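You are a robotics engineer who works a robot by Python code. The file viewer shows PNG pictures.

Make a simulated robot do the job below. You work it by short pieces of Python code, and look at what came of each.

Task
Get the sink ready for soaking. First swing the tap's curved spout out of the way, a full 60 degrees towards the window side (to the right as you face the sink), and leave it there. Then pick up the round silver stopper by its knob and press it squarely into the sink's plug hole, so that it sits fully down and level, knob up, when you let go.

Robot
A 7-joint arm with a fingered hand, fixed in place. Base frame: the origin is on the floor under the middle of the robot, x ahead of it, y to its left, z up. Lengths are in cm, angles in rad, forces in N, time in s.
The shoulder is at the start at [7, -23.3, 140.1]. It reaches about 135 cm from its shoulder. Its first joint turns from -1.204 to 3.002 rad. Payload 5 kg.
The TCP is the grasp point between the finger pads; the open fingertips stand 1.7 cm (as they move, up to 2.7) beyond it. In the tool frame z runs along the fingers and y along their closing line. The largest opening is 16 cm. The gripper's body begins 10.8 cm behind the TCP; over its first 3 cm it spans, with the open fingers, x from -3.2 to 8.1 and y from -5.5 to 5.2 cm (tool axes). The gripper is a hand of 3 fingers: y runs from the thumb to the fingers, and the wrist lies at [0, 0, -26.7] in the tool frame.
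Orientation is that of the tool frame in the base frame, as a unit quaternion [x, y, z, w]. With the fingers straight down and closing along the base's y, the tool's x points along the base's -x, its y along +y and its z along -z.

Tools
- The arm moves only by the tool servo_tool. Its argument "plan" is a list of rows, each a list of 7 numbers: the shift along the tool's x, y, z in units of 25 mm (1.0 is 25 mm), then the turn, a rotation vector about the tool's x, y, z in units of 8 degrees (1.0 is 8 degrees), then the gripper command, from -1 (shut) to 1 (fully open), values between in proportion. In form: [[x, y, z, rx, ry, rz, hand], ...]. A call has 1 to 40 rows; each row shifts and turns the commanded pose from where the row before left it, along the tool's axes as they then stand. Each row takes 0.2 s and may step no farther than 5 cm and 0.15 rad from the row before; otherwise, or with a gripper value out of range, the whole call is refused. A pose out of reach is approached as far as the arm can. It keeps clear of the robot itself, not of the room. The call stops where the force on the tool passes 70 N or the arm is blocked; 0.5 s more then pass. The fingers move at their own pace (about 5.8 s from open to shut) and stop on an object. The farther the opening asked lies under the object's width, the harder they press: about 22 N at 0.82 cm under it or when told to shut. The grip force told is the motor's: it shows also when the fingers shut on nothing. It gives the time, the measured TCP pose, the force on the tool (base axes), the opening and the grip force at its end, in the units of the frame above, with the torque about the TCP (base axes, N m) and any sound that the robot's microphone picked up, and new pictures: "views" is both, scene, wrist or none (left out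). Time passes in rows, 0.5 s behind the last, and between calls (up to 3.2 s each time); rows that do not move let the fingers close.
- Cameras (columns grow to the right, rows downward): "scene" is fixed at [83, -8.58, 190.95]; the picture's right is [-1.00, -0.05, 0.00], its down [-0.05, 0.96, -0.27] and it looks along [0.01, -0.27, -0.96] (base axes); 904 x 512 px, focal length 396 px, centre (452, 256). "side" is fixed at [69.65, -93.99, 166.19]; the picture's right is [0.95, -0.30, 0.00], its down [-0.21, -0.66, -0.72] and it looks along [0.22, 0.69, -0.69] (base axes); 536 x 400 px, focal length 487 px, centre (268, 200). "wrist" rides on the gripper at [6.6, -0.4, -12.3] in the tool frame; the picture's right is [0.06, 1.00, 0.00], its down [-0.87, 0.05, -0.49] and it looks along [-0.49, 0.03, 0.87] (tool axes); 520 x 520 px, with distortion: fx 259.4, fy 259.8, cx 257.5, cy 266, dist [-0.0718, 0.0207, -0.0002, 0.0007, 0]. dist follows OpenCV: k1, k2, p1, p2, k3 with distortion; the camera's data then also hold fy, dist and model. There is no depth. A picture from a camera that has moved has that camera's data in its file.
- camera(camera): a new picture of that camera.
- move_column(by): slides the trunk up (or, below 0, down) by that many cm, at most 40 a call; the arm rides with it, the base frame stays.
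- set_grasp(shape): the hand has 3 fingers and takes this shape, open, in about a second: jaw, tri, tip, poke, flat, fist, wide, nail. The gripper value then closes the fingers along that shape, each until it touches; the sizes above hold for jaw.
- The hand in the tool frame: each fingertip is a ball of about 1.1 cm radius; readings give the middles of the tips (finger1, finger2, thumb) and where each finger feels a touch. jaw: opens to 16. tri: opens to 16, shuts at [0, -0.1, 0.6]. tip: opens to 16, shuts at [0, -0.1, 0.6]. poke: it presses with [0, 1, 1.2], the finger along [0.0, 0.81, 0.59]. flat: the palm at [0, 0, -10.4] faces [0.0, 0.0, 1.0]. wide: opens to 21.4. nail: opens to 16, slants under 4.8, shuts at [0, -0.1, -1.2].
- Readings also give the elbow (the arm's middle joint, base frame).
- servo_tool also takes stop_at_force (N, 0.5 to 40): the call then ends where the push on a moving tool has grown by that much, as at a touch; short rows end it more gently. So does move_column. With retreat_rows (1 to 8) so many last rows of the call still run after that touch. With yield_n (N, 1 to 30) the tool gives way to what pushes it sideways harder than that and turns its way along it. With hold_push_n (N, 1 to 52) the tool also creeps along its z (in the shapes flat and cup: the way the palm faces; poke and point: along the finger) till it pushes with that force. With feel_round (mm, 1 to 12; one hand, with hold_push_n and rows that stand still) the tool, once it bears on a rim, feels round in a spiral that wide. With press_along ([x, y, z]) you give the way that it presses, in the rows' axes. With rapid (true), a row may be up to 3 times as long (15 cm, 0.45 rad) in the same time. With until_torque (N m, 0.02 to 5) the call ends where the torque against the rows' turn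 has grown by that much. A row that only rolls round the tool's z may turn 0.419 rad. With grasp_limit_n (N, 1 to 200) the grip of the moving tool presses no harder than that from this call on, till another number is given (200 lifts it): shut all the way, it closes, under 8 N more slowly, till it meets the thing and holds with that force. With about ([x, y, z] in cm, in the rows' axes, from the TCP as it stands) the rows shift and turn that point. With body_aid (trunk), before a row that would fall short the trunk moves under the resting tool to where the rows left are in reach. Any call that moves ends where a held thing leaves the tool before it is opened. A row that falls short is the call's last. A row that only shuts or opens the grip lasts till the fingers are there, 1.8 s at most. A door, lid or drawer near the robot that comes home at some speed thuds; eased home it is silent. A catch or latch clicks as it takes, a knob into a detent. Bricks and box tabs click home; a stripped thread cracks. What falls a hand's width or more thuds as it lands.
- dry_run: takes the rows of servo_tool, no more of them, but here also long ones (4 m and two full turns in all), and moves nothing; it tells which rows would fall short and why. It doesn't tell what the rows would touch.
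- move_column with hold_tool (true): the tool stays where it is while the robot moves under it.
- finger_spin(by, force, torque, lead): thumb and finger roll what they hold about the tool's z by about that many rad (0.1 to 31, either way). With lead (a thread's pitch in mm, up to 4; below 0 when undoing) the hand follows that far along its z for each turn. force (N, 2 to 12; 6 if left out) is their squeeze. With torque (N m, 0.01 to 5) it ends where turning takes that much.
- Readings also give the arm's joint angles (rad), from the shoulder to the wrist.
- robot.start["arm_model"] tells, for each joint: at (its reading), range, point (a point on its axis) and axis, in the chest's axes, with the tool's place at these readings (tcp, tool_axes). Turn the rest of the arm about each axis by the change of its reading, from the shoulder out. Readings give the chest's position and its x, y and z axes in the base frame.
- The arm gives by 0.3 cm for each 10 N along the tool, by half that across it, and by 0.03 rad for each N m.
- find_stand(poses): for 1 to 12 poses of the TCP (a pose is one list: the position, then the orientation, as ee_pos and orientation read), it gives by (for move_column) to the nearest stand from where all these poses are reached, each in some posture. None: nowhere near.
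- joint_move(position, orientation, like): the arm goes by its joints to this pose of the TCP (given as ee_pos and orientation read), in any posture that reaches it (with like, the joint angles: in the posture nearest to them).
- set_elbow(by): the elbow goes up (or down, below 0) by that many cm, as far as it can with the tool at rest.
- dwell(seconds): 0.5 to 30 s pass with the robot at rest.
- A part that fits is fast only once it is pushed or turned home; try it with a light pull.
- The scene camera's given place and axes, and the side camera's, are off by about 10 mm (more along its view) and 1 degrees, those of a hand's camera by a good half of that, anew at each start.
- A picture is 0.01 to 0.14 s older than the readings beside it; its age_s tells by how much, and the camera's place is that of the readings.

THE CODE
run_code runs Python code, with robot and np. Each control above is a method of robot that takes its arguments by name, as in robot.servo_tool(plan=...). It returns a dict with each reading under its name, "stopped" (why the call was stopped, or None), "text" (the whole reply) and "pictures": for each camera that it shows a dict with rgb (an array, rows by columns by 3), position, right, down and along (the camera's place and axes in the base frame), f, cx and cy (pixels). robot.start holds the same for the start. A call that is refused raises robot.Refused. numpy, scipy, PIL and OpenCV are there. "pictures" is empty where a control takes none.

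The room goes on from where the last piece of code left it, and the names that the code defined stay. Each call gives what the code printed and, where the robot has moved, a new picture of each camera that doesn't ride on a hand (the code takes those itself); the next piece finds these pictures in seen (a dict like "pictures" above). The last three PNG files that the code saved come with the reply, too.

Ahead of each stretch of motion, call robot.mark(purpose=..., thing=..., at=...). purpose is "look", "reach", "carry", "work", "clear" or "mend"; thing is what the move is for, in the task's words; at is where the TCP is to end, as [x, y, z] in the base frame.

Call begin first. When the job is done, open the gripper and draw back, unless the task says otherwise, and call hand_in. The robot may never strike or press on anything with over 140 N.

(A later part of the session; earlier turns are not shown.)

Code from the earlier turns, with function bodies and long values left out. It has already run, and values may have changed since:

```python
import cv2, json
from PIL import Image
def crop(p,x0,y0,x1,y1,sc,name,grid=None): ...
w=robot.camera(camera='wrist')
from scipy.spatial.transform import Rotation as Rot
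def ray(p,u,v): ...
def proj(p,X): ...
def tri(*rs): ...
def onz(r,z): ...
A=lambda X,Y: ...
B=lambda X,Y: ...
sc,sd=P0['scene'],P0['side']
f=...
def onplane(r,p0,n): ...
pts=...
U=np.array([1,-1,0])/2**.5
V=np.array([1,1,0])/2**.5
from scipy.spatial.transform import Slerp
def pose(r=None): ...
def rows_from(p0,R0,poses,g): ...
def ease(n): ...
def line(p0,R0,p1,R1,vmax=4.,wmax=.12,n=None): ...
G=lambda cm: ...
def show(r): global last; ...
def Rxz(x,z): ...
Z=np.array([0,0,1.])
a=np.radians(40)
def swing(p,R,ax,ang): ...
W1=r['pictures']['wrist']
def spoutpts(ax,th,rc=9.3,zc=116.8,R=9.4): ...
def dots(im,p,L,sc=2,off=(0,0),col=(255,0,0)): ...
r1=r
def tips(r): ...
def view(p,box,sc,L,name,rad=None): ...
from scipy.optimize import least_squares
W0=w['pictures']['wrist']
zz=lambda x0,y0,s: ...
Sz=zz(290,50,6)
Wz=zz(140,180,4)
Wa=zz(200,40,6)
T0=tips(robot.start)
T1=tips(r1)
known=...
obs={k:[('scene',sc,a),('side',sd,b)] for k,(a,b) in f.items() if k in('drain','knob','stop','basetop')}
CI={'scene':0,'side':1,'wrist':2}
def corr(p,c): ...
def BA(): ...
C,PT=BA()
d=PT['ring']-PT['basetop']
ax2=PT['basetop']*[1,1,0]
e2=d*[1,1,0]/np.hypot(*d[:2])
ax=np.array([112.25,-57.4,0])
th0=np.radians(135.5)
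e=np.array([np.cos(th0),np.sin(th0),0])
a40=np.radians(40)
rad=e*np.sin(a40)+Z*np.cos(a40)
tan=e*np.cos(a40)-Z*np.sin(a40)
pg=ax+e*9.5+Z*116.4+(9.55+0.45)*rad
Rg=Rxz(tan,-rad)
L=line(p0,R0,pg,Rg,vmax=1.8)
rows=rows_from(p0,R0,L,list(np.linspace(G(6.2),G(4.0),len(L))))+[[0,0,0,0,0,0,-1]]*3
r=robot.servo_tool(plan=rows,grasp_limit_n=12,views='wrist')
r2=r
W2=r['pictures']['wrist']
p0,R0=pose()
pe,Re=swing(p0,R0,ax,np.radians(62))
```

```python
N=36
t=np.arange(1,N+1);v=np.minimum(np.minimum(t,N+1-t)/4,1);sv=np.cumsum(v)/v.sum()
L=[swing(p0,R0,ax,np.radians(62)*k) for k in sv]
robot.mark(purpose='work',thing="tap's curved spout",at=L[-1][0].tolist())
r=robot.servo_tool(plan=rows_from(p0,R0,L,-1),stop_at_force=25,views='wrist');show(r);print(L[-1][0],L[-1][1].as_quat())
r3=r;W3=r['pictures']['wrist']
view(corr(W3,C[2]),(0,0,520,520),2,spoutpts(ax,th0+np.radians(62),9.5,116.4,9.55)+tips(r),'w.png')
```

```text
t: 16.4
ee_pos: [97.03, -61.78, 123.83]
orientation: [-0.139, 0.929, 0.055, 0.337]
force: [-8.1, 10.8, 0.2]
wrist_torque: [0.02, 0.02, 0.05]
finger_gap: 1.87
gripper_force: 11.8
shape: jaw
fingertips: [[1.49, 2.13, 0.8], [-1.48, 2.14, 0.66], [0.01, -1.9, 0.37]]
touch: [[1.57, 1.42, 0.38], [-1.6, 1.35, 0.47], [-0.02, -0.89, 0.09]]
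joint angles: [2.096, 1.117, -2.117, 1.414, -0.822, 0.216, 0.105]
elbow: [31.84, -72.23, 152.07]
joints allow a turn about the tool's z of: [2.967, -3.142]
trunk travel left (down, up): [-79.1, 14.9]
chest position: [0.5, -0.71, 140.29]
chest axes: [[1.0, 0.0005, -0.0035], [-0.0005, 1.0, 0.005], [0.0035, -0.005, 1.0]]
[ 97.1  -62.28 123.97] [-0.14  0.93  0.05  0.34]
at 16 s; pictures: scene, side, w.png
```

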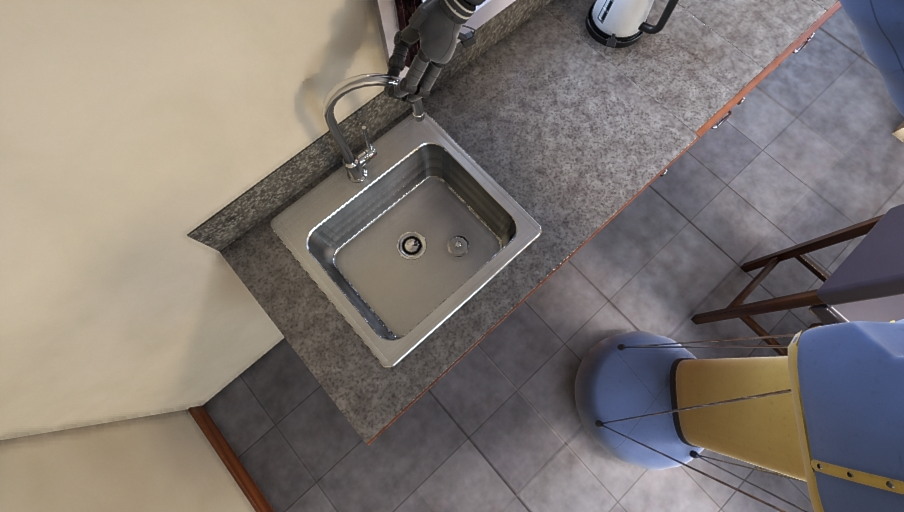

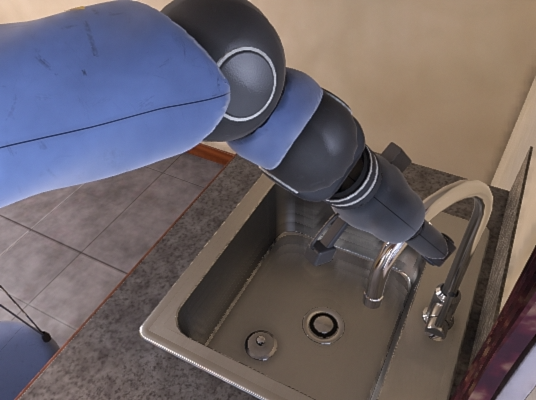

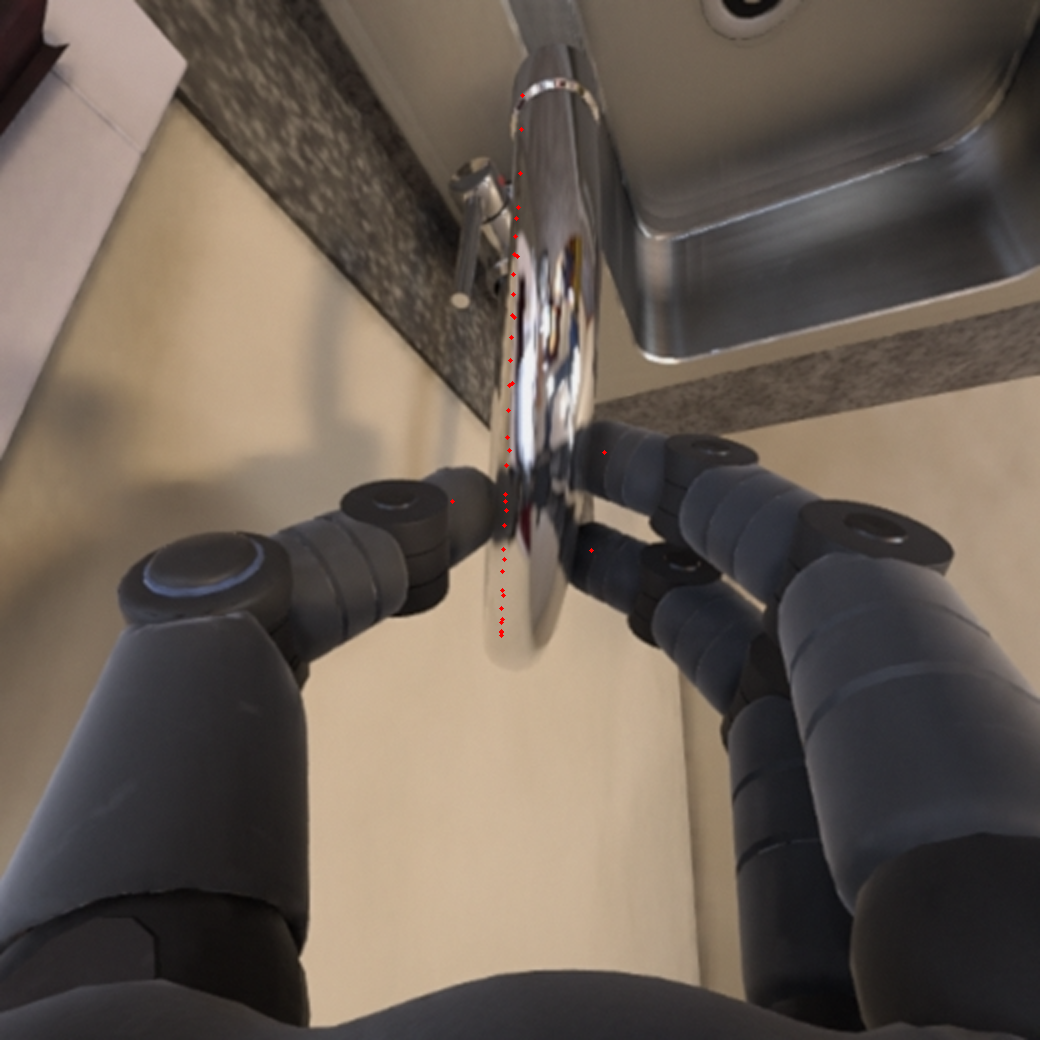

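```python
sc3,sd3=seen['scene'],seen['side']
def pair(p,q,c1,c2,h,s,name):
    ims=[]
    for P_,c in((p,c1),(q,c2)):
        crop(P_,c[0]-h,c[1]-h,c[0]+h,c[1]+h,s,'/tmp/t.png',5);ims.append(np.array(Image.open('/tmp/t.png')))
    Image.fromarray(np.hstack(ims)).save(name)
pair(sc,sc3,(388,186),(418,112),20,14,'a.png')
pair(sd,sd3,(350,195),(374,293),20,14,'b.png')
pair(sc3,sd3,(355,165),(443,305),35,8,'c.png')
```

```text
at 16 s; pictures: b.png, t.png, c.png
```

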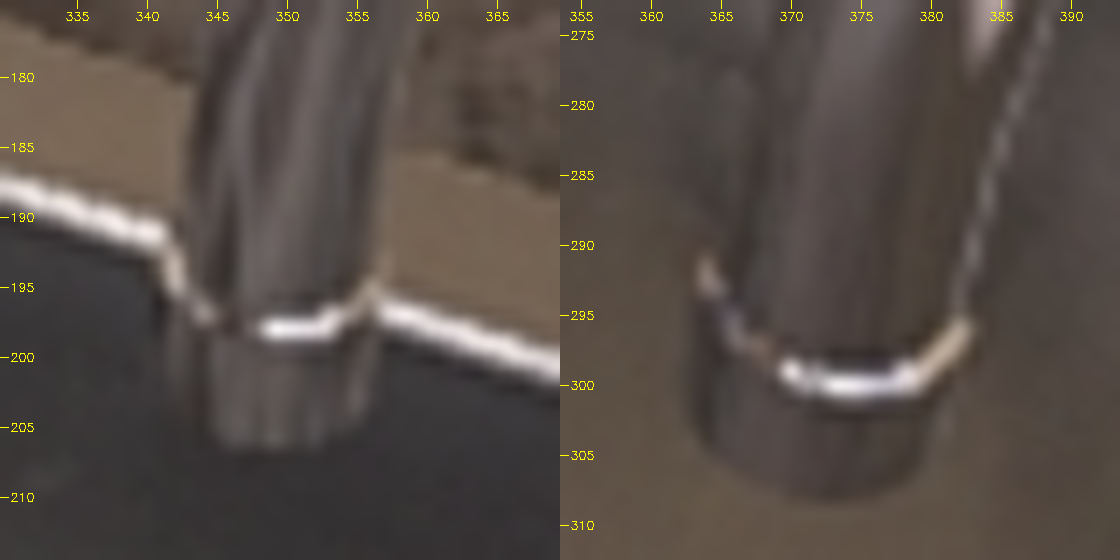

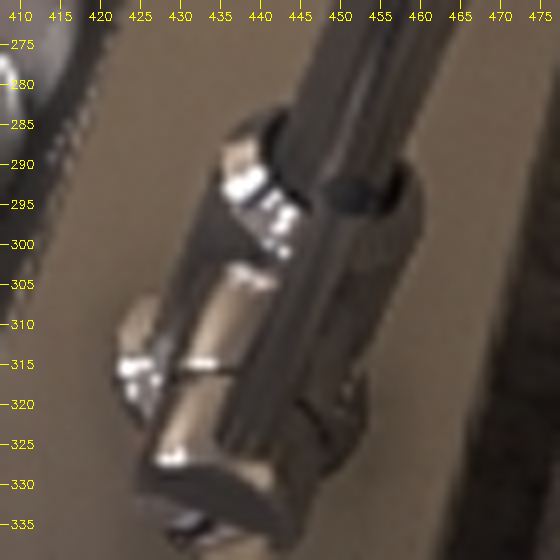

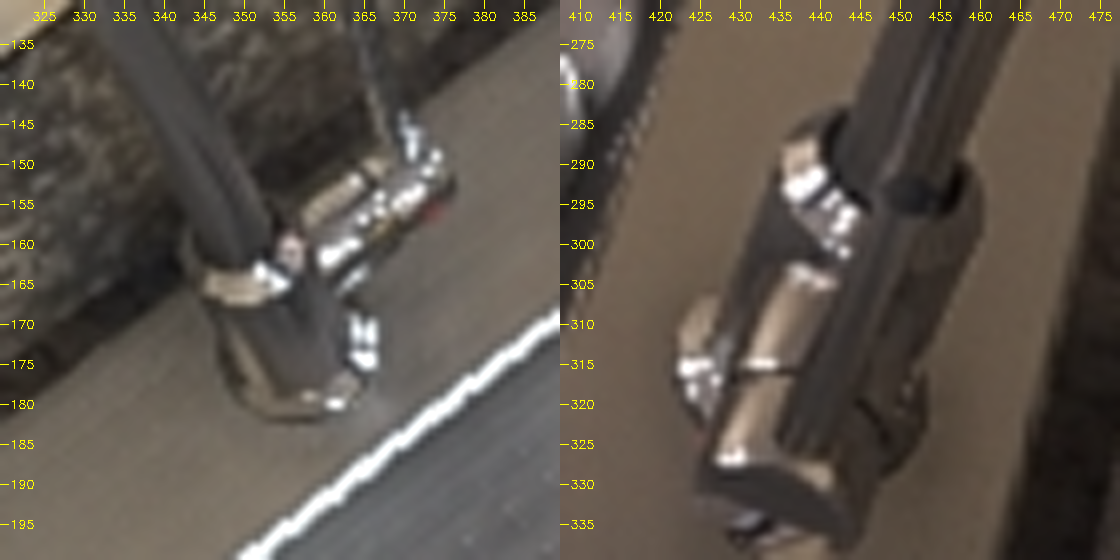

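```python
def cropa(im,x0,y0,x1,y1,sc,grid=None):
    im=im['rgb'] if isinstance(im,dict) else im
    c=cv2.resize(im[y0:y1,x0:x1],None,fx=sc,fy=sc,interpolation=cv2.INTER_CUBIC).copy()
    if grid:
        for x in range((x0//grid+1)*grid,x1,grid):
            X=int((x-x0+.5)*sc); cv2.line(c,(X,0),(X,8),(255,255,0),1); cv2.putText(c,str(x),(X-12,20),0,.4,(255,255,0),1)
        for y in range((y0//grid+1)*grid,y1,grid):
            Y=int((y-y0+.5)*sc); cv2.line(c,(0,Y),(8,Y),(255,255,0),1); cv2.putText(c,str(y),(10,Y+4),0,.4,(255,255,0),1)
    return c
def pair(p,q,c1,c2,h,s,name,grid=5):
    Image.fromarray(np.hstack([cropa(P_,c[0]-h,c[1]-h,c[0]+h,c[1]+h,s,grid) for P_,c in((p,c1),(q,c2))])).save(name)
pair(sc,sc3,(388,186),(418,112),20,14,'a.png')
csc,csd=corr(sc,C[0]),corr(sd,C[1])
def ang(X,ax=ax):
    d=X-ax;return round(np.degrees(np.arctan2(d[1],d[0]))%360,2),round(np.hypot(*d[:2]),2)
for z in (112.8,113.2,113.6):
    print(z,ang(onz(ray(csd,349.2,192.8),z)),ang(onz(ray(csd,373.3,292.3),z)))
print(ang(onz(ray(corr(W3,C[2]),279,63),113.2)),ang(onz(ray(corr(W2,C[2]),269.5,66),113.2)),ang(onz(ray(corr(W1,C[2]),*Wa(401,245)),113.2)))
for rr in (r2,r3):
    p,R=pose(rr);tc=np.array(rr['touch']);m=(tc[0]+tc[1])/4+tc[2]/2;print(ang(p+R.apply(m)))
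print(tri(ray(csc,349.5,160.3),ray(csd,448,291)))
```

```text
112.8 (np.float64(133.69), np.float64(19.22)) (np.float64(194.41), np.float64(18.85))
113.2 (np.float64(134.95), np.float64(19.1)) (np.float64(194.97), np.float64(19.09))
113.6 (np.float64(136.23), np.float64(19.0)) (np.float64(195.51), np.float64(19.33))
(np.float64(194.33), np.float64(19.32)) (np.float64(134.97), np.float64(19.02)) (np.float64(135.68), np.float64(19.0))
(np.float64(136.38), np.float64(15.66))
(np.float64(195.13), np.float64(15.67))
(array([112.26, -57.5 ,  99.19]), [0.07, 0.07])
at 16 s; pictures: a.png
```

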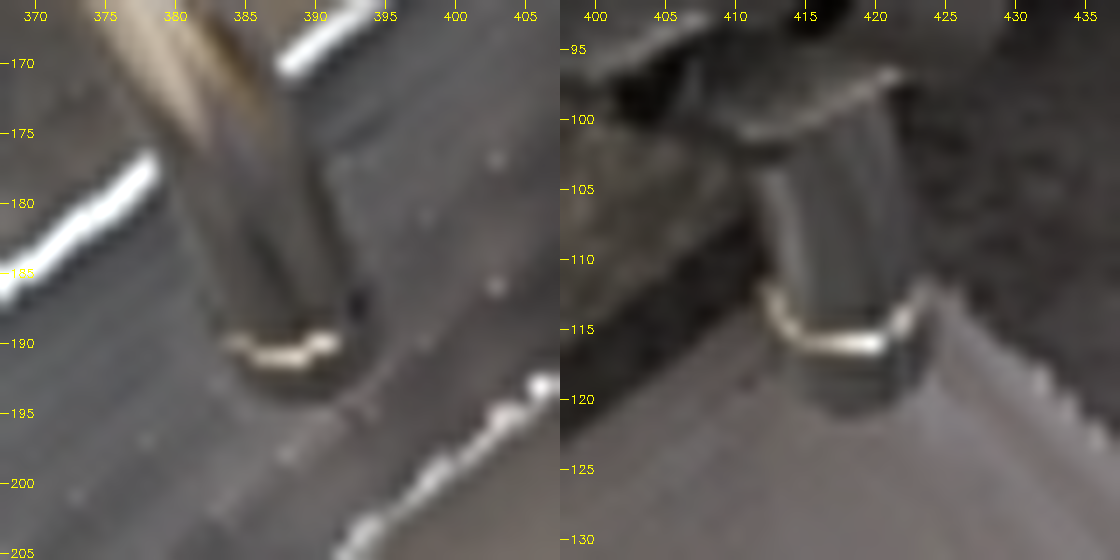

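```python
Xa,ea=tri(ray(csc,387.8,185.6),ray(csd,349.2,192.8));Xb,eb=tri(ray(csc,417.7,110.8),ray(csd,373.3,292.3))
print(Xa,ea,Xb,eb)
for AX in (ax,np.array([112.26,-57.5,0])): print(ang(Xa,AX),ang(Xb,AX))
print(ang(onz(ray(csc,387.8,185.6),113.2)),ang(onz(ray(csc,417.7,110.8),113.2)))
c=robot.camera(camera='wrist');print(c['text'])
# direction of the counter
E=[onz(ray(csc,*q),90.6) for q in((367,442),(697,134))];d=E[1]-E[0];print(np.degrees(np.arctan2(d[1],d[0]))%360)
```

```text
[ 98.65 -44.27 113.62] [0.12, 0.12] [ 93.69 -62.74 113.87] [0.18, 0.18]
(np.float64(136.01), np.float64(18.9)) (np.float64(196.04), np.float64(19.31))
(np.float64(135.82), np.float64(18.98)) (np.float64(195.75), np.float64(19.3))
(np.float64(136.11), np.float64(18.59)) (np.float64(197.84), np.float64(19.21))
taken
225.36858110922051
at 16 s; pictures: none, as the robot has not moved
```

```python
p0,R0=pose()
L=[swing(p0,R0,ax,np.radians(k)) for k in np.linspace(0,2,7)[1:]]
robot.mark(purpose='work',thing="tap's curved spout",at=L[-1][0].tolist())
r=robot.servo_tool(plan=rows_from(p0,R0,L,-1),stop_at_force=5,views='wrist');show(r);print(L[-1][0])
r4=r;W4=r['pictures']['wrist']
sd4=robot.camera(camera='side')['pictures']['side'];sc4=robot.camera(camera='scene')['pictures']['scene']
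pair(sd3,sd4,(374,293),(374,293),20,14,'b.png')
pair(sc3,sc4,(418,112),(418,112),20,14,'a.png')
p,R=pose(r);tc=np.array(r['touch']);m=(tc[0]+tc[1])/4+tc[2]/2;print(ang(p+R.apply(m)))
```

```text
t: 17.6
ee_pos: [97.01, -61.74, 123.83]
orientation: [-0.148, 0.927, 0.056, 0.34]
force: [-2.0, 8.3, 0.7]
wrist_torque: [0.06, -0.01, -0.04]
finger_gap: 1.89
gripper_force: 11.6
shape: jaw
fingertips: [[1.43, 2.09, 0.61], [-1.48, 1.95, 0.65], [-0.01, -1.72, 0.42]]
touch: [[1.59, 1.36, 0.38], [-1.63, 1.29, 0.39], [-0.12, -0.93, 0.23]]
joint angles: [2.093, 1.121, -2.114, 1.415, -0.819, 0.222, 0.086]
elbow: [31.76, -72.7, 152.36]
joints allow a turn about the tool's z of: [3.142, -3.142]
trunk travel left (down, up): [-79.2, 14.8]
chest position: [0.56, -0.81, 140.22]
chest axes: [[1.0, -0.0002, -0.0039], [0.0002, 1.0, 0.0052], [0.0039, -0.0052, 1.0]]
stopped in row 4: the force on the tool changed by as much as was asked; the commanded pose now lies on the row's line, as far along as the tool got
[ 97.19 -62.31 123.83]
(np.float64(195.13), np.float64(15.6))
at 18 s; pictures: scene, side, b.png, a.png
```

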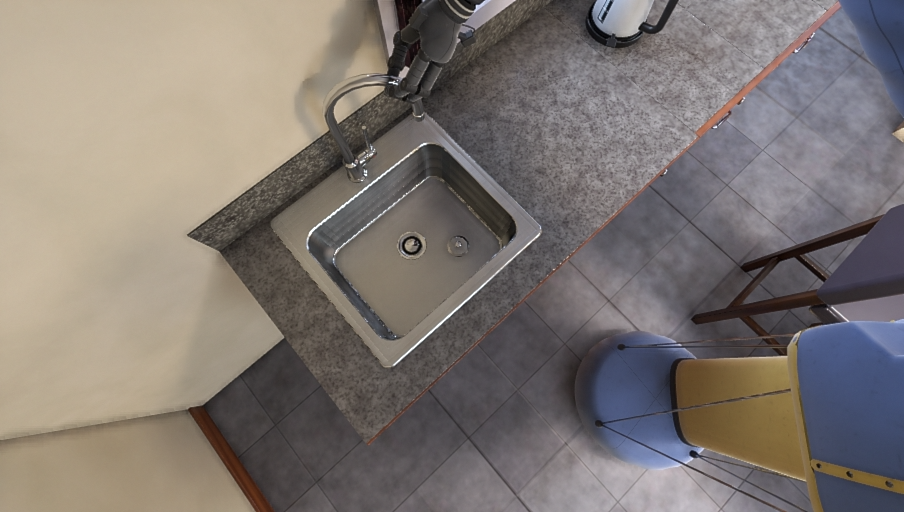

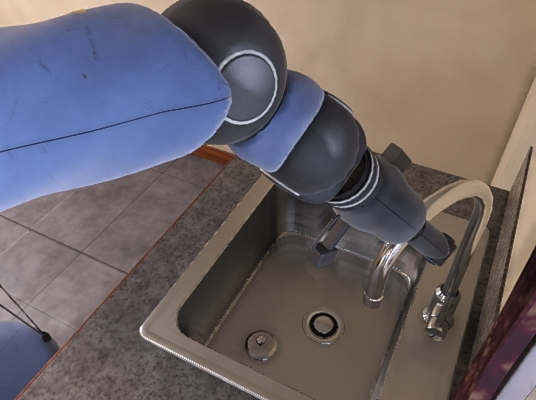

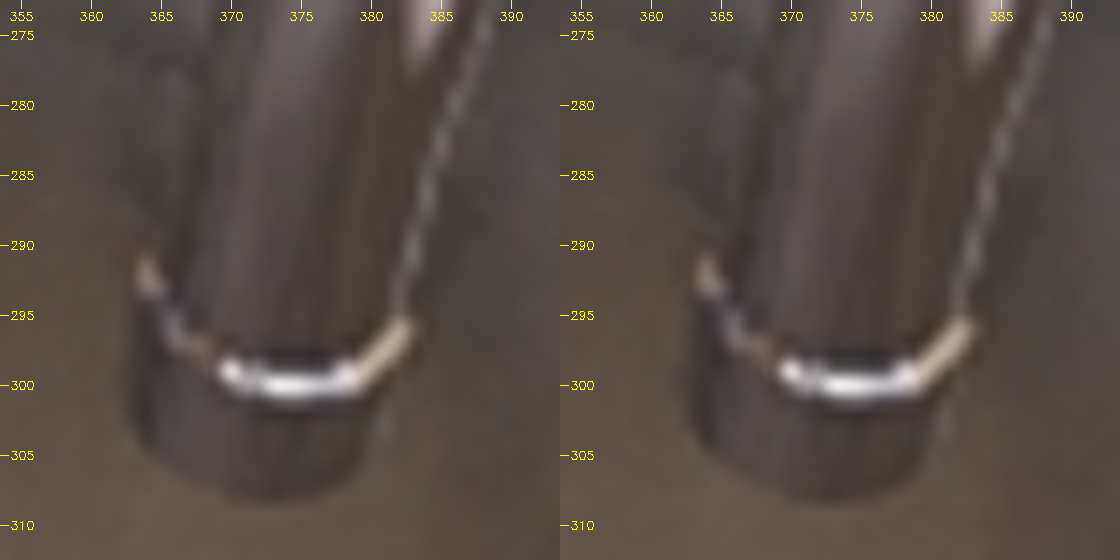

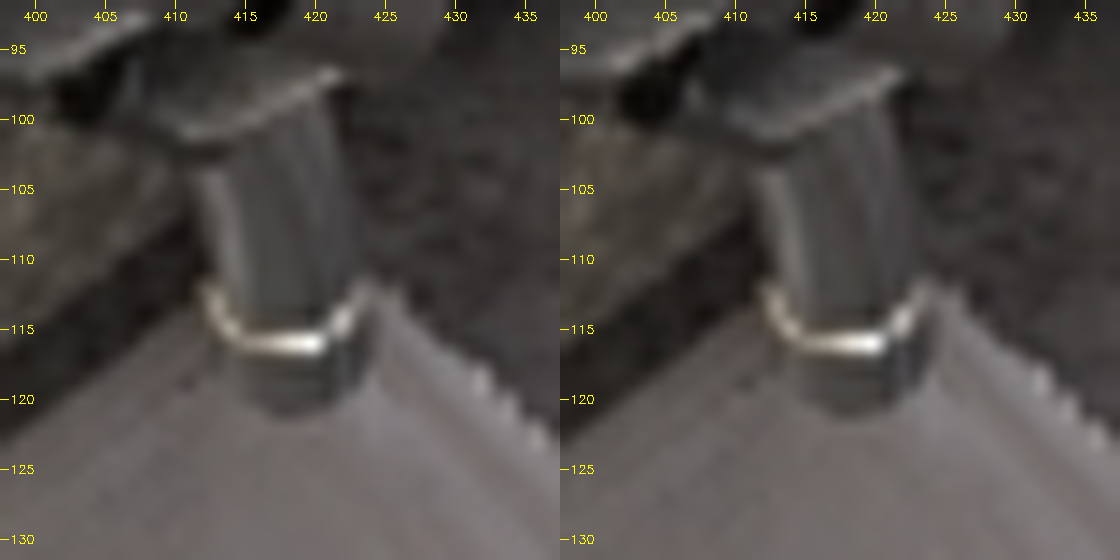

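```python
p0,R0=pose()
th1=np.radians(195.5)
SP=np.array(spoutpts(ax,th1,9.5,116.4,9.55))
back=-R0.apply([0,0,1])
yaw=np.radians(180)
Rs=Rxz([np.cos(yaw),np.sin(yaw),0],-Z)
pa=np.array([83.5,-44.0,88.])
def bez(Ps,t):
    Ps=[np.array(p,float) for p in Ps]
    while len(Ps)>1: Ps=[a*(1-t)+b*t for a,b in zip(Ps,Ps[1:])]
    return Ps[0]
def resample(path,n=None,vmax=3.5):
    path=np.array(path);s=np.r_[0,np.cumsum(np.linalg.norm(np.diff(path,axis=0),axis=1))]
    n=n or int(np.ceil(1.571*s[-1]/vmax));k=ease(n)*s[-1]
    return np.c_[[np.interp(k,s,path[:,i]) for i in range(3)]].T,k,s[-1]
q1=p0+4*back
path=[p0]+[bez([q1,q1+7*back,[83.5,-44,130],pa],t) for t in np.linspace(0,1,100)]
Pp,k,Ltot=resample(path)
sl=Slerp([0,1],Rot.concatenate([R0,Rs]))
sm=lambda t:(lambda u:u*u*(3-2*u))(np.clip(t,0,1))
L=[(p,sl(sm((kk-4)/(Ltot*0.8-4)))) for p,kk in zip(Pp,k)]
HP=np.array([[1.5,3.6,.6],[-1.5,3.6,.6],[0,-3.6,.5],[0,-6,-4],[1.5,6,-4],[-1.5,6,-4],[-3.5,-5.5,-12],[8,0,-12]])
for p,R in L:
    Hh=p+R.apply(HP);print(p,round(np.linalg.norm(Hh[:,None]-SP[None],axis=2).min(),1))
rows=[[0,0,0,0,0,0,G(5)]]+rows_from(p0,R0,L,G(5))
print(len(rows),np.abs(np.array(rows)[:,3:6]).max())
print(robot.dry_run(plan=rows+rows_from(pa,Rs,[(np.array([83.5,-44,76.]),Rs),(np.array([97.7,-43.2,80.]),Rs),(np.array([97.7,-43.2,74.]),Rs)],0))['text'])
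pair(sc4,sd4,(458,245),(261,344),20,14,'a.png')
```

```text
[ 96.88 -61.78 123.99] 3.4
[ 96.5  -61.91 124.46] 3.5
[ 95.87 -62.12 125.25] 3.8
[ 95.   -62.41 126.33] 4.6
[ 93.85 -62.61 127.67] 5.9
[ 92.29 -61.73 128.75] 6.8
[ 90.74 -59.88 128.92] 7.2
[ 89.36 -57.66 128.18] 7.5
[ 88.18 -55.41 126.69] 8.2
[ 87.17 -53.28 124.6 ] 9.2
[ 86.34 -51.37 122.05] 10.6
[ 85.65 -49.72 119.16] 11.6
[ 85.1  -48.33 116.05] 12.3
[ 84.66 -47.19 112.83] 13.2
[ 84.32 -46.28 109.57] 13.2
[ 84.06 -45.57 106.36] 13.3
[ 83.87 -45.04 103.26] 13.7
[ 83.73 -44.66 100.33] 14.0
[ 83.63 -44.39  97.63] 14.4
[ 83.57 -44.21  95.19] 15.1
[ 83.54 -44.1   93.06] 15.9
[ 83.51 -44.04  91.28] 16.7
[ 83.51 -44.01  89.86] 17.5
[ 83.5  -44.    88.83] 18.0
[ 83.5  -44.    88.21] 18.4
[ 83.5 -44.   88. ] 18.5
27 0.6110880450354202
every row is in reach
fingertips at the last pose, as now bent (base frame): [[96.0, -41.3, 73.6], [99.0, -41.4, 73.5], [97.5, -45.2, 73.8]]
at 18 s; pictures: scene, side, a.png
```

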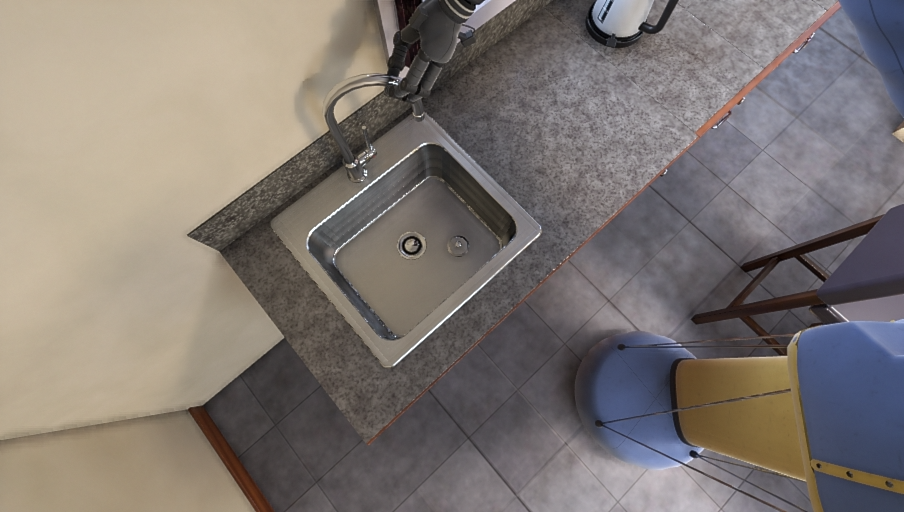

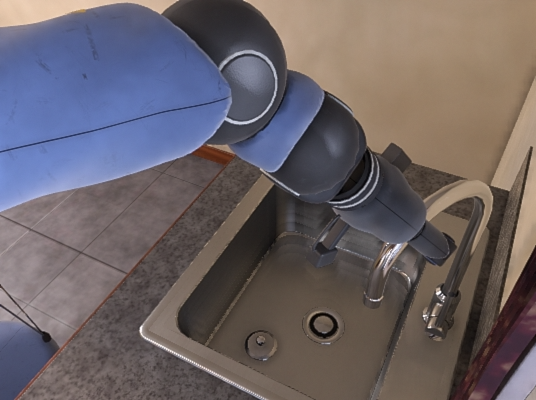

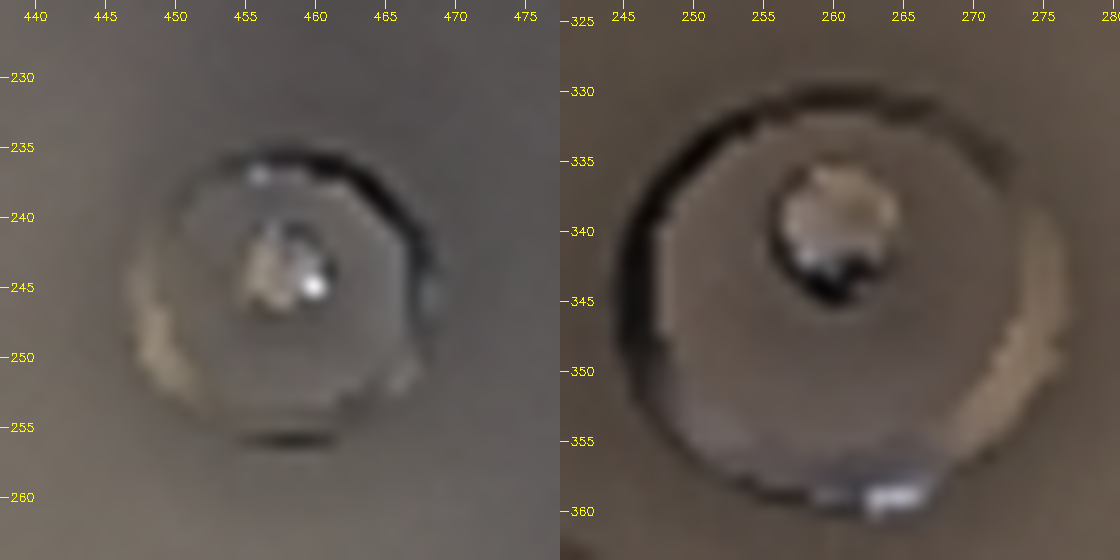

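```python
q1=p0+5*back
L0=line(p0,R0,q1,R0,vmax=2)
robot.mark(purpose='clear',thing="tap's curved spout",at=q1.tolist())
r=robot.servo_tool(plan=[[0,0,0,0,0,0,G(5)]]+rows_from(p0,R0,L0,G(5)));show(r)
if r['stopped'] is None and r['finger_gap']>4.5:
    p0,R0=pose()
    path=[bez([p0,p0+5*back,[83.5,-44,130],pa],t) for t in np.linspace(0,1,100)]
    Pp,k,Ltot=resample(path);sl=Slerp([0,1],Rot.concatenate([R0,Rs]))
    L=[(p,sl(sm(kk/(Ltot*0.8)))) for p,kk in zip(Pp,k)]
    robot.mark(purpose='reach',thing="round silver stopper's knob",at=[83.5,-44,76.5])
    r=robot.servo_tool(plan=rows_from(p0,R0,L,G(5)),views='wrist');show(r)
    r5=r;W5=robot.camera(camera='wrist')['pictures']['wrist']
    print(W5['position'],r['pictures']['wrist']['position'])
    view(corr(W5,C[2]),(0,0,520,520),2,[PT['drain'],PT['knob'],PT['stop']]+tips(r),'w.png')
```

```text
t: 21.6
ee_pos: [93.96, -62.92, 127.92]
orientation: [-0.148, 0.927, 0.057, 0.34]
force: [-0.2, 0.0, -0.8]
wrist_torque: [-0.03, 0.0, -0.01]
finger_gap: 4.91
gripper_force: 0.1
shape: jaw
fingertips: [[1.47, 3.62, 0.61], [-1.54, 3.49, 0.57], [0.03, -3.71, 0.49]]
joint angles: [2.164, 1.169, -2.089, 1.461, -0.913, 0.22, 0.068]
elbow: [28.5, -73.75, 152.59]
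joints allow a turn about the tool's z of: [2.967, -3.142]
trunk travel left (down, up): [-79.2, 14.8]
chest position: [0.51, -0.96, 140.12]
chest axes: [[1.0, -0.0001, -0.0038], [0.0001, 1.0, 0.0061], [0.0038, -0.0061, 1.0]]
t: 27.3
ee_pos: [83.41, -44.23, 87.87]
orientation: [0.001, 1.0, -0.004, -0.002]
force: [-0.1, -0.2, 0.6]
wrist_torque: [-0.02, 0.0, -0.01]
finger_gap: 4.9
gripper_force: 0.0
shape: jaw
fingertips: [[1.52, 3.62, 0.59], [-1.54, 3.49, 0.57], [0.03, -3.71, 0.49]]
joint angles: [1.721, 0.778, -2.199, 1.464, -1.066, 0.15, 0.693]
elbow: [49.07, -60.39, 144.46]
joints allow a turn about the tool's z of: [2.443, -3.84]
trunk travel left (down, up): [-79.2, 14.8]
chest position: [0.65, -0.73, 140.07]
chest axes: [[1.0, 0.0, -0.0049], [0.0, 1.0, 0.0048], [0.0049, -0.0048, 1.0]]
[ 76.69 -44.61 100.19] [ 76.69 -44.61 100.19]
at 27 s; pictures: scene, side, w.png
```

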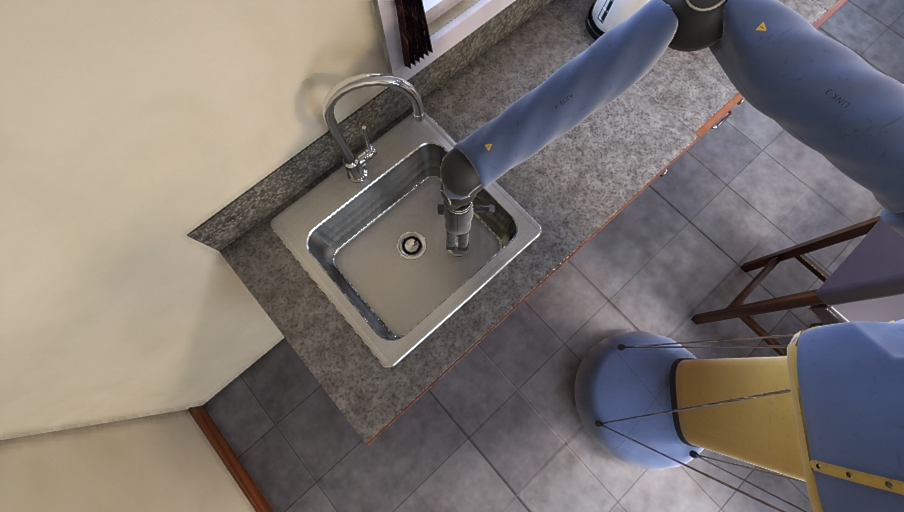

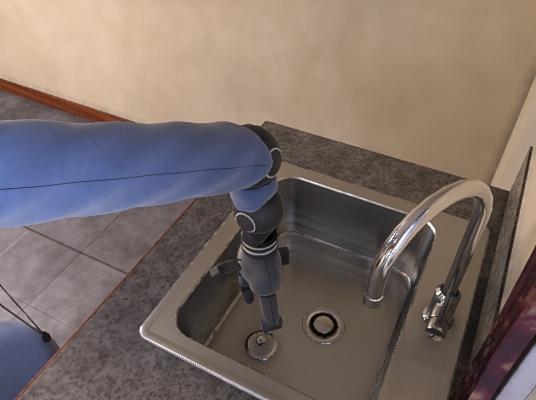

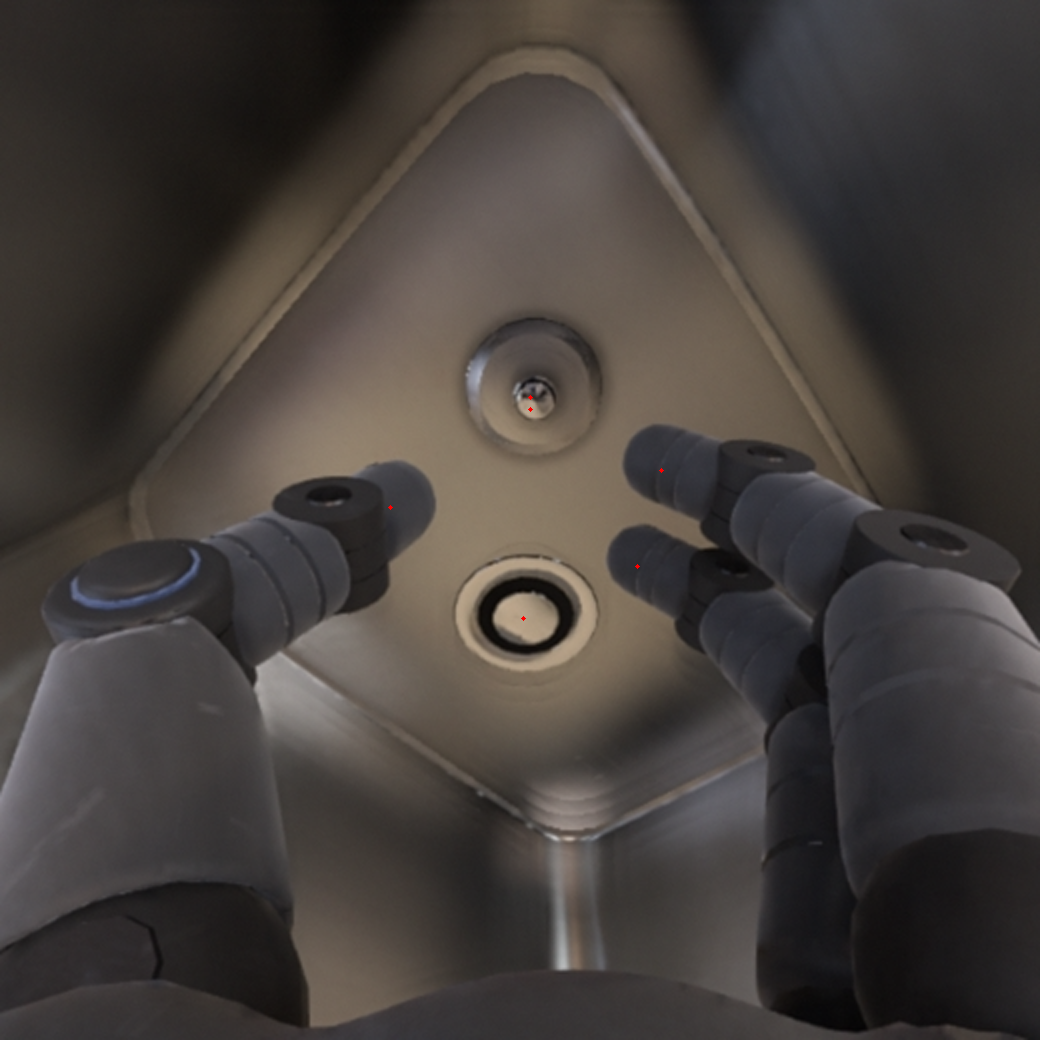

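```python
def avg(cam,n=6):
    ps=[robot.camera(camera=cam)['pictures'][cam] for _ in range(n)]
    q=dict(ps[-1]);q['rgb']=np.mean([p['rgb'].astype(float) for p in ps],0).round().astype(np.uint8);return q
W5=avg('wrist');sd5=avg('side');sc5=avg('scene')
pair(W5,W5,(267,193),(263,307),42,8,'w.png',10)
pair(sc5,sd5,(411,245),(323,325),25,13,'a.png')
pair(sd5,sd5,(262,338),(374,293),25,13,'b.png')
```

```text
at 27 s; pictures: w.png, a.png, b.png
```

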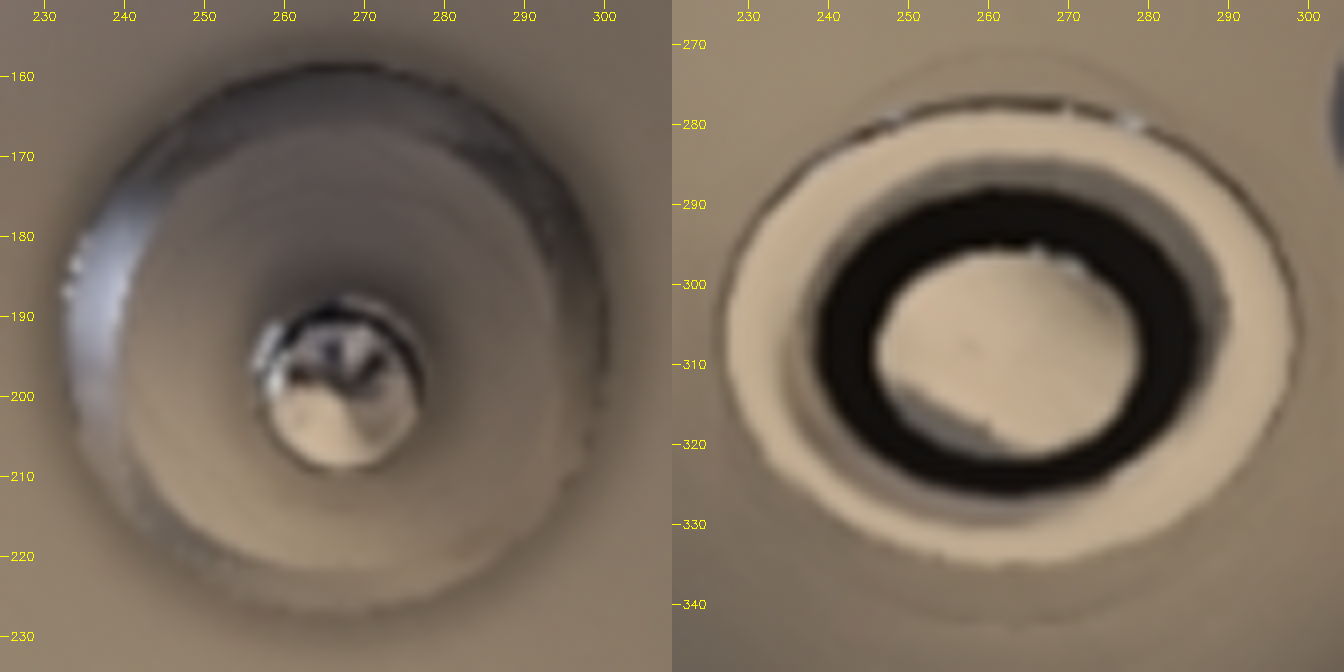

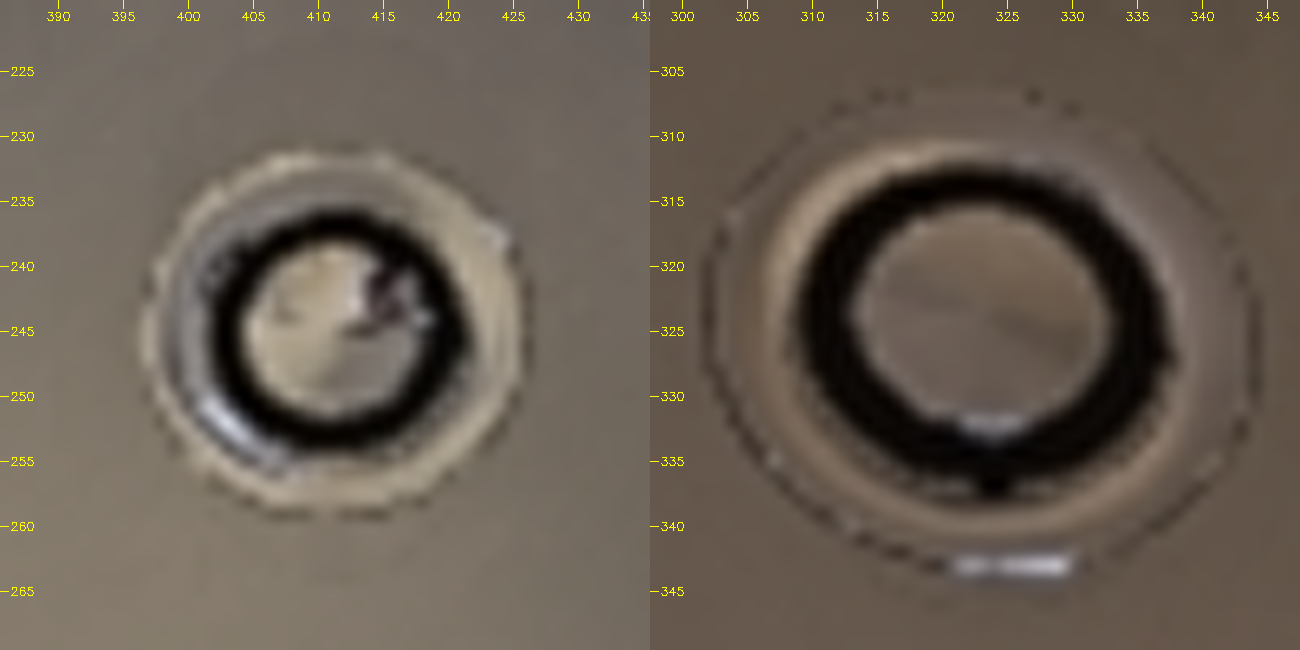

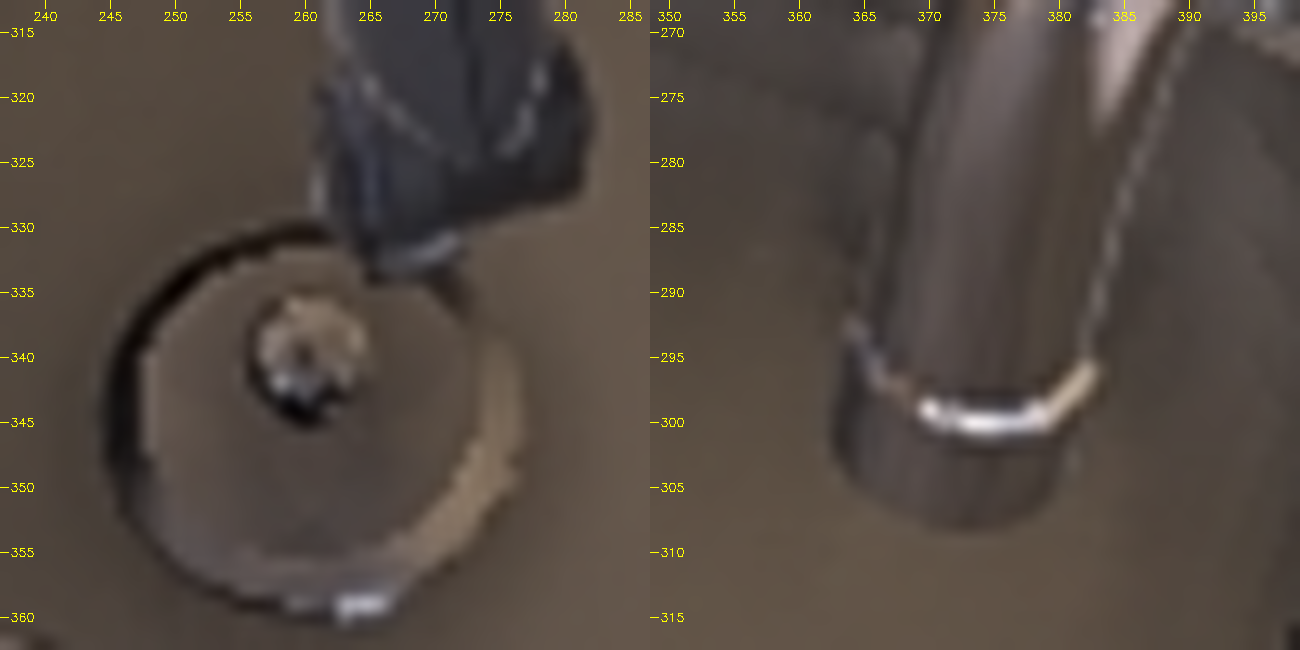

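```python
def circ(p,uvs,z):
    X=np.array([onz(ray(p,*q),z) for q in uvs])
    Am=np.c_[2*X[:,:2],np.ones(len(X))];s_=np.linalg.lstsq(Am,(X[:,:2]**2).sum(1),rcond=None)[0]
    c=np.r_[s_[:2],z];R_=np.sqrt(s_[2]+s_[:2]@s_[:2]);return c,R_,np.std(np.linalg.norm(X-c,axis=1)),proj(p,c)
l=zz(225,151,8);rr_=lambda X,Y:zz(221,265,8)(X-672,Y)
cW5=corr(W5,C[2])
O={'stop':([l(*q) for q in[(340,62),(65,300),(609,320),(330,612),(140,150),(530,140),(540,520),(130,520)]],74.6),
'stoptop':([l(*q) for q in[(340,125),(123,350),(558,345),(335,571),(185,187),(495,190)]],75.),
'knob':([l(*q) for q in[(340,469),(260,385),(422,385),(340,306)]],76.8),
'drain':([rr_(*q) for q in[(1010,100),(723,335),(1298,335),(1010,568),(810,170),(1210,168),(1200,510),(800,497)]],74),
'black':([rr_(*q) for q in[(1010,187),(814,345),(1202,340),(1010,496)]],74),
'inner':([rr_(*q) for q in[(1010,248),(875,352),(1141,352),(1010,459)]],74)}
cc={k:circ(cW5,*v) for k,v in O.items()}
for k,v in cc.items():print(k,v)
a1=zz(386,220,13);a2=lambda X,Y:zz(298,300,13)(X-650,Y);b1=zz(237,313,13)
obs['drain']=[('scene',sc,a1(335,333)),('side',sd,a2(982,329)),('wrist',W5,cc['drain'][3])]
obs['black']=[('scene',sc,a1(336,332)),('side',sd,a2(984,326)),('wrist',W5,cc['black'][3])]
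obs['inner']=[('scene',sc,a1(336,328)),('side',sd,a2(982,320)),('wrist',W5,cc['inner'][3])]
obs['knob']=[('scene',sc,(458,243.6)),('side',sd,b1(308,348)),('wrist',W5,cc['knob'][3]),('wrist',W0,(69,206))]
obs['stop']=[('scene',sc,(457.7,245.7)),('side',sd,b1(312,422)),('wrist',W5,cc['stop'][3])]
obs['stoptop']=[('side',sd,b1(311,406)),('wrist',W5,cc['stoptop'][3])]
obs['lever']=obs['lever'][:3]+[('wrist',W2,(206.5,182.5)),('wrist',W3,(229.7,149.7))]
C,PT=BA();print(C[:,:3],np.degrees(C[:,3:]))
for k,v in PT.items():print(k,v,[np.round(proj(corr(p,C[CI[n_]]),v)-uv,1) for n_,p,uv in obs[k]])
cW5=corr(W5,C[2])
for k,v in O.items():print(k,circ(cW5,v[0],PT[k][2]))
view(cW5,(140,180,400,330),4,tips(r5),'w.png',1.0)
pair(W0,W0,(69,206),(69,206),15,18,'a.png')
```

```text
stop (array([ 83.01, -43.65,  74.6 ]), np.float64(3.3712608316270245), np.float64(0.009627147795514992), array([266.54, 194.62]))
stoptop (array([ 82.97, -43.63,  75.  ]), np.float64(2.677269136653771), np.float64(0.03453982102979014), array([266.87, 195.19]))
knob (array([ 82.88, -43.67,  76.8 ]), np.float64(0.9247881751597063), np.float64(0.006269924628535154), array([267.12, 199.1 ]))
drain (array([ 97.55, -43.08,  74.  ]), np.float64(4.624217452734555), np.float64(0.040008339460118635), array([262.74, 308.52]))
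black (array([ 97.49, -43.12,  74.  ]), np.float64(3.089316171852898), np.float64(0.0037471745642192727), array([262.48, 308.13]))
inner (array([ 97.65, -43.11,  74.  ]), np.float64(2.123152915030758), np.float64(0.0019133571287237004), array([262.49, 309.13]))
cost 10.177090897950553 2.2341586728876095
[[-0.02  0.12  0.03]
 [ 0.09 -0.22 -0.01]
 [-0.16  0.25  0.06]] [[-0.1   0.05 -0.37]
 [-0.1  -0.42  0.38]
 [ 0.47 -0.12  0.31]]
drain [ 97.36 -43.11  74.03] [array([-0.1, -0.1]), array([ 0.1, -0.4]), array([-0.1, -0.2])]
knob [ 82.95 -43.7   76.56] [array([ 0.1, -0.1]), array([-0.6, -0. ]), array([-0.2,  0.5]), array([ 0.3, -1.8])]
stop [ 83.06 -43.68  74.17] [array([-0.1,  0.1]), array([-0.2,  0. ]), array([-0.1,  0. ])]
basetop [111.99 -57.25  98.69] [array([-0.4, -0.2]), array([-0.3,  0.1])]
lever [107.26 -62.19 106.91] [array([0.3, 0.5]), array([ 0.2, -0.2]), array([ 0.5, -0.4]), array([-0.8, -0.1]), array([-0.3,  0.4])]
ring [ 98.53 -44.06 113.25] [array([ 0.1, -0.4]), array([ 0.1, -0. ]), array([ 0.1, -0.1])]
counter [101.27  10.21  90.54] [array([0.9, 0.4]), array([0.5, 0.2]), array([-0.1,  0.4])]
bs [145.55 -33.64 103.9 ] [array([-0. , -0.2]), array([ 0.1, -0.1])]
bs2 [145.56 -33.51  90.74] [array([0. , 0.1]), array([-0.,  0.])]
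black [ 97.35 -43.13  74.01] [array([-0.1, -0.1]), array([-0.1,  0. ]), array([ 0., -0.])]
inner [ 97.3  -43.14  74.27] [array([-0.1, -0. ]), array([-0. , -0.1]), array([-0., -0.])]
stoptop [ 83.03 -43.65  74.57] [array([-0.3,  0.2]), array([0. , 0.2])]
stop (array([ 83.05, -43.67,  74.17]), np.float64(3.427324318934564), np.float64(0.009035525978221841), array([266.54, 194.59]))
stoptop (array([ 83.01, -43.65,  74.57]), np.float64(2.722261815070514), np.float64(0.03365545959627671), array([266.87, 195.17]))
knob (array([ 82.9 , -43.69,  76.56]), np.float64(0.9338834883467181), np.float64(0.00560545619562997), array([267.12, 199.1 ]))
drain (array([ 97.39, -43.1 ,  74.03]), np.float64(4.593180518653045), np.float64(0.03298006812975843), array([262.73, 308.49]))
black (array([ 97.34, -43.14,  74.01]), np.float64(3.0714416336569665), np.float64(0.0037296043743087117), array([262.48, 308.11]))
inner (array([ 97.31, -43.14,  74.27]), np.float64(2.09040842883744), np.float64(0.00321079153824964), array([262.49, 309.12]))
at 27 s; pictures: w.png, a.png
```

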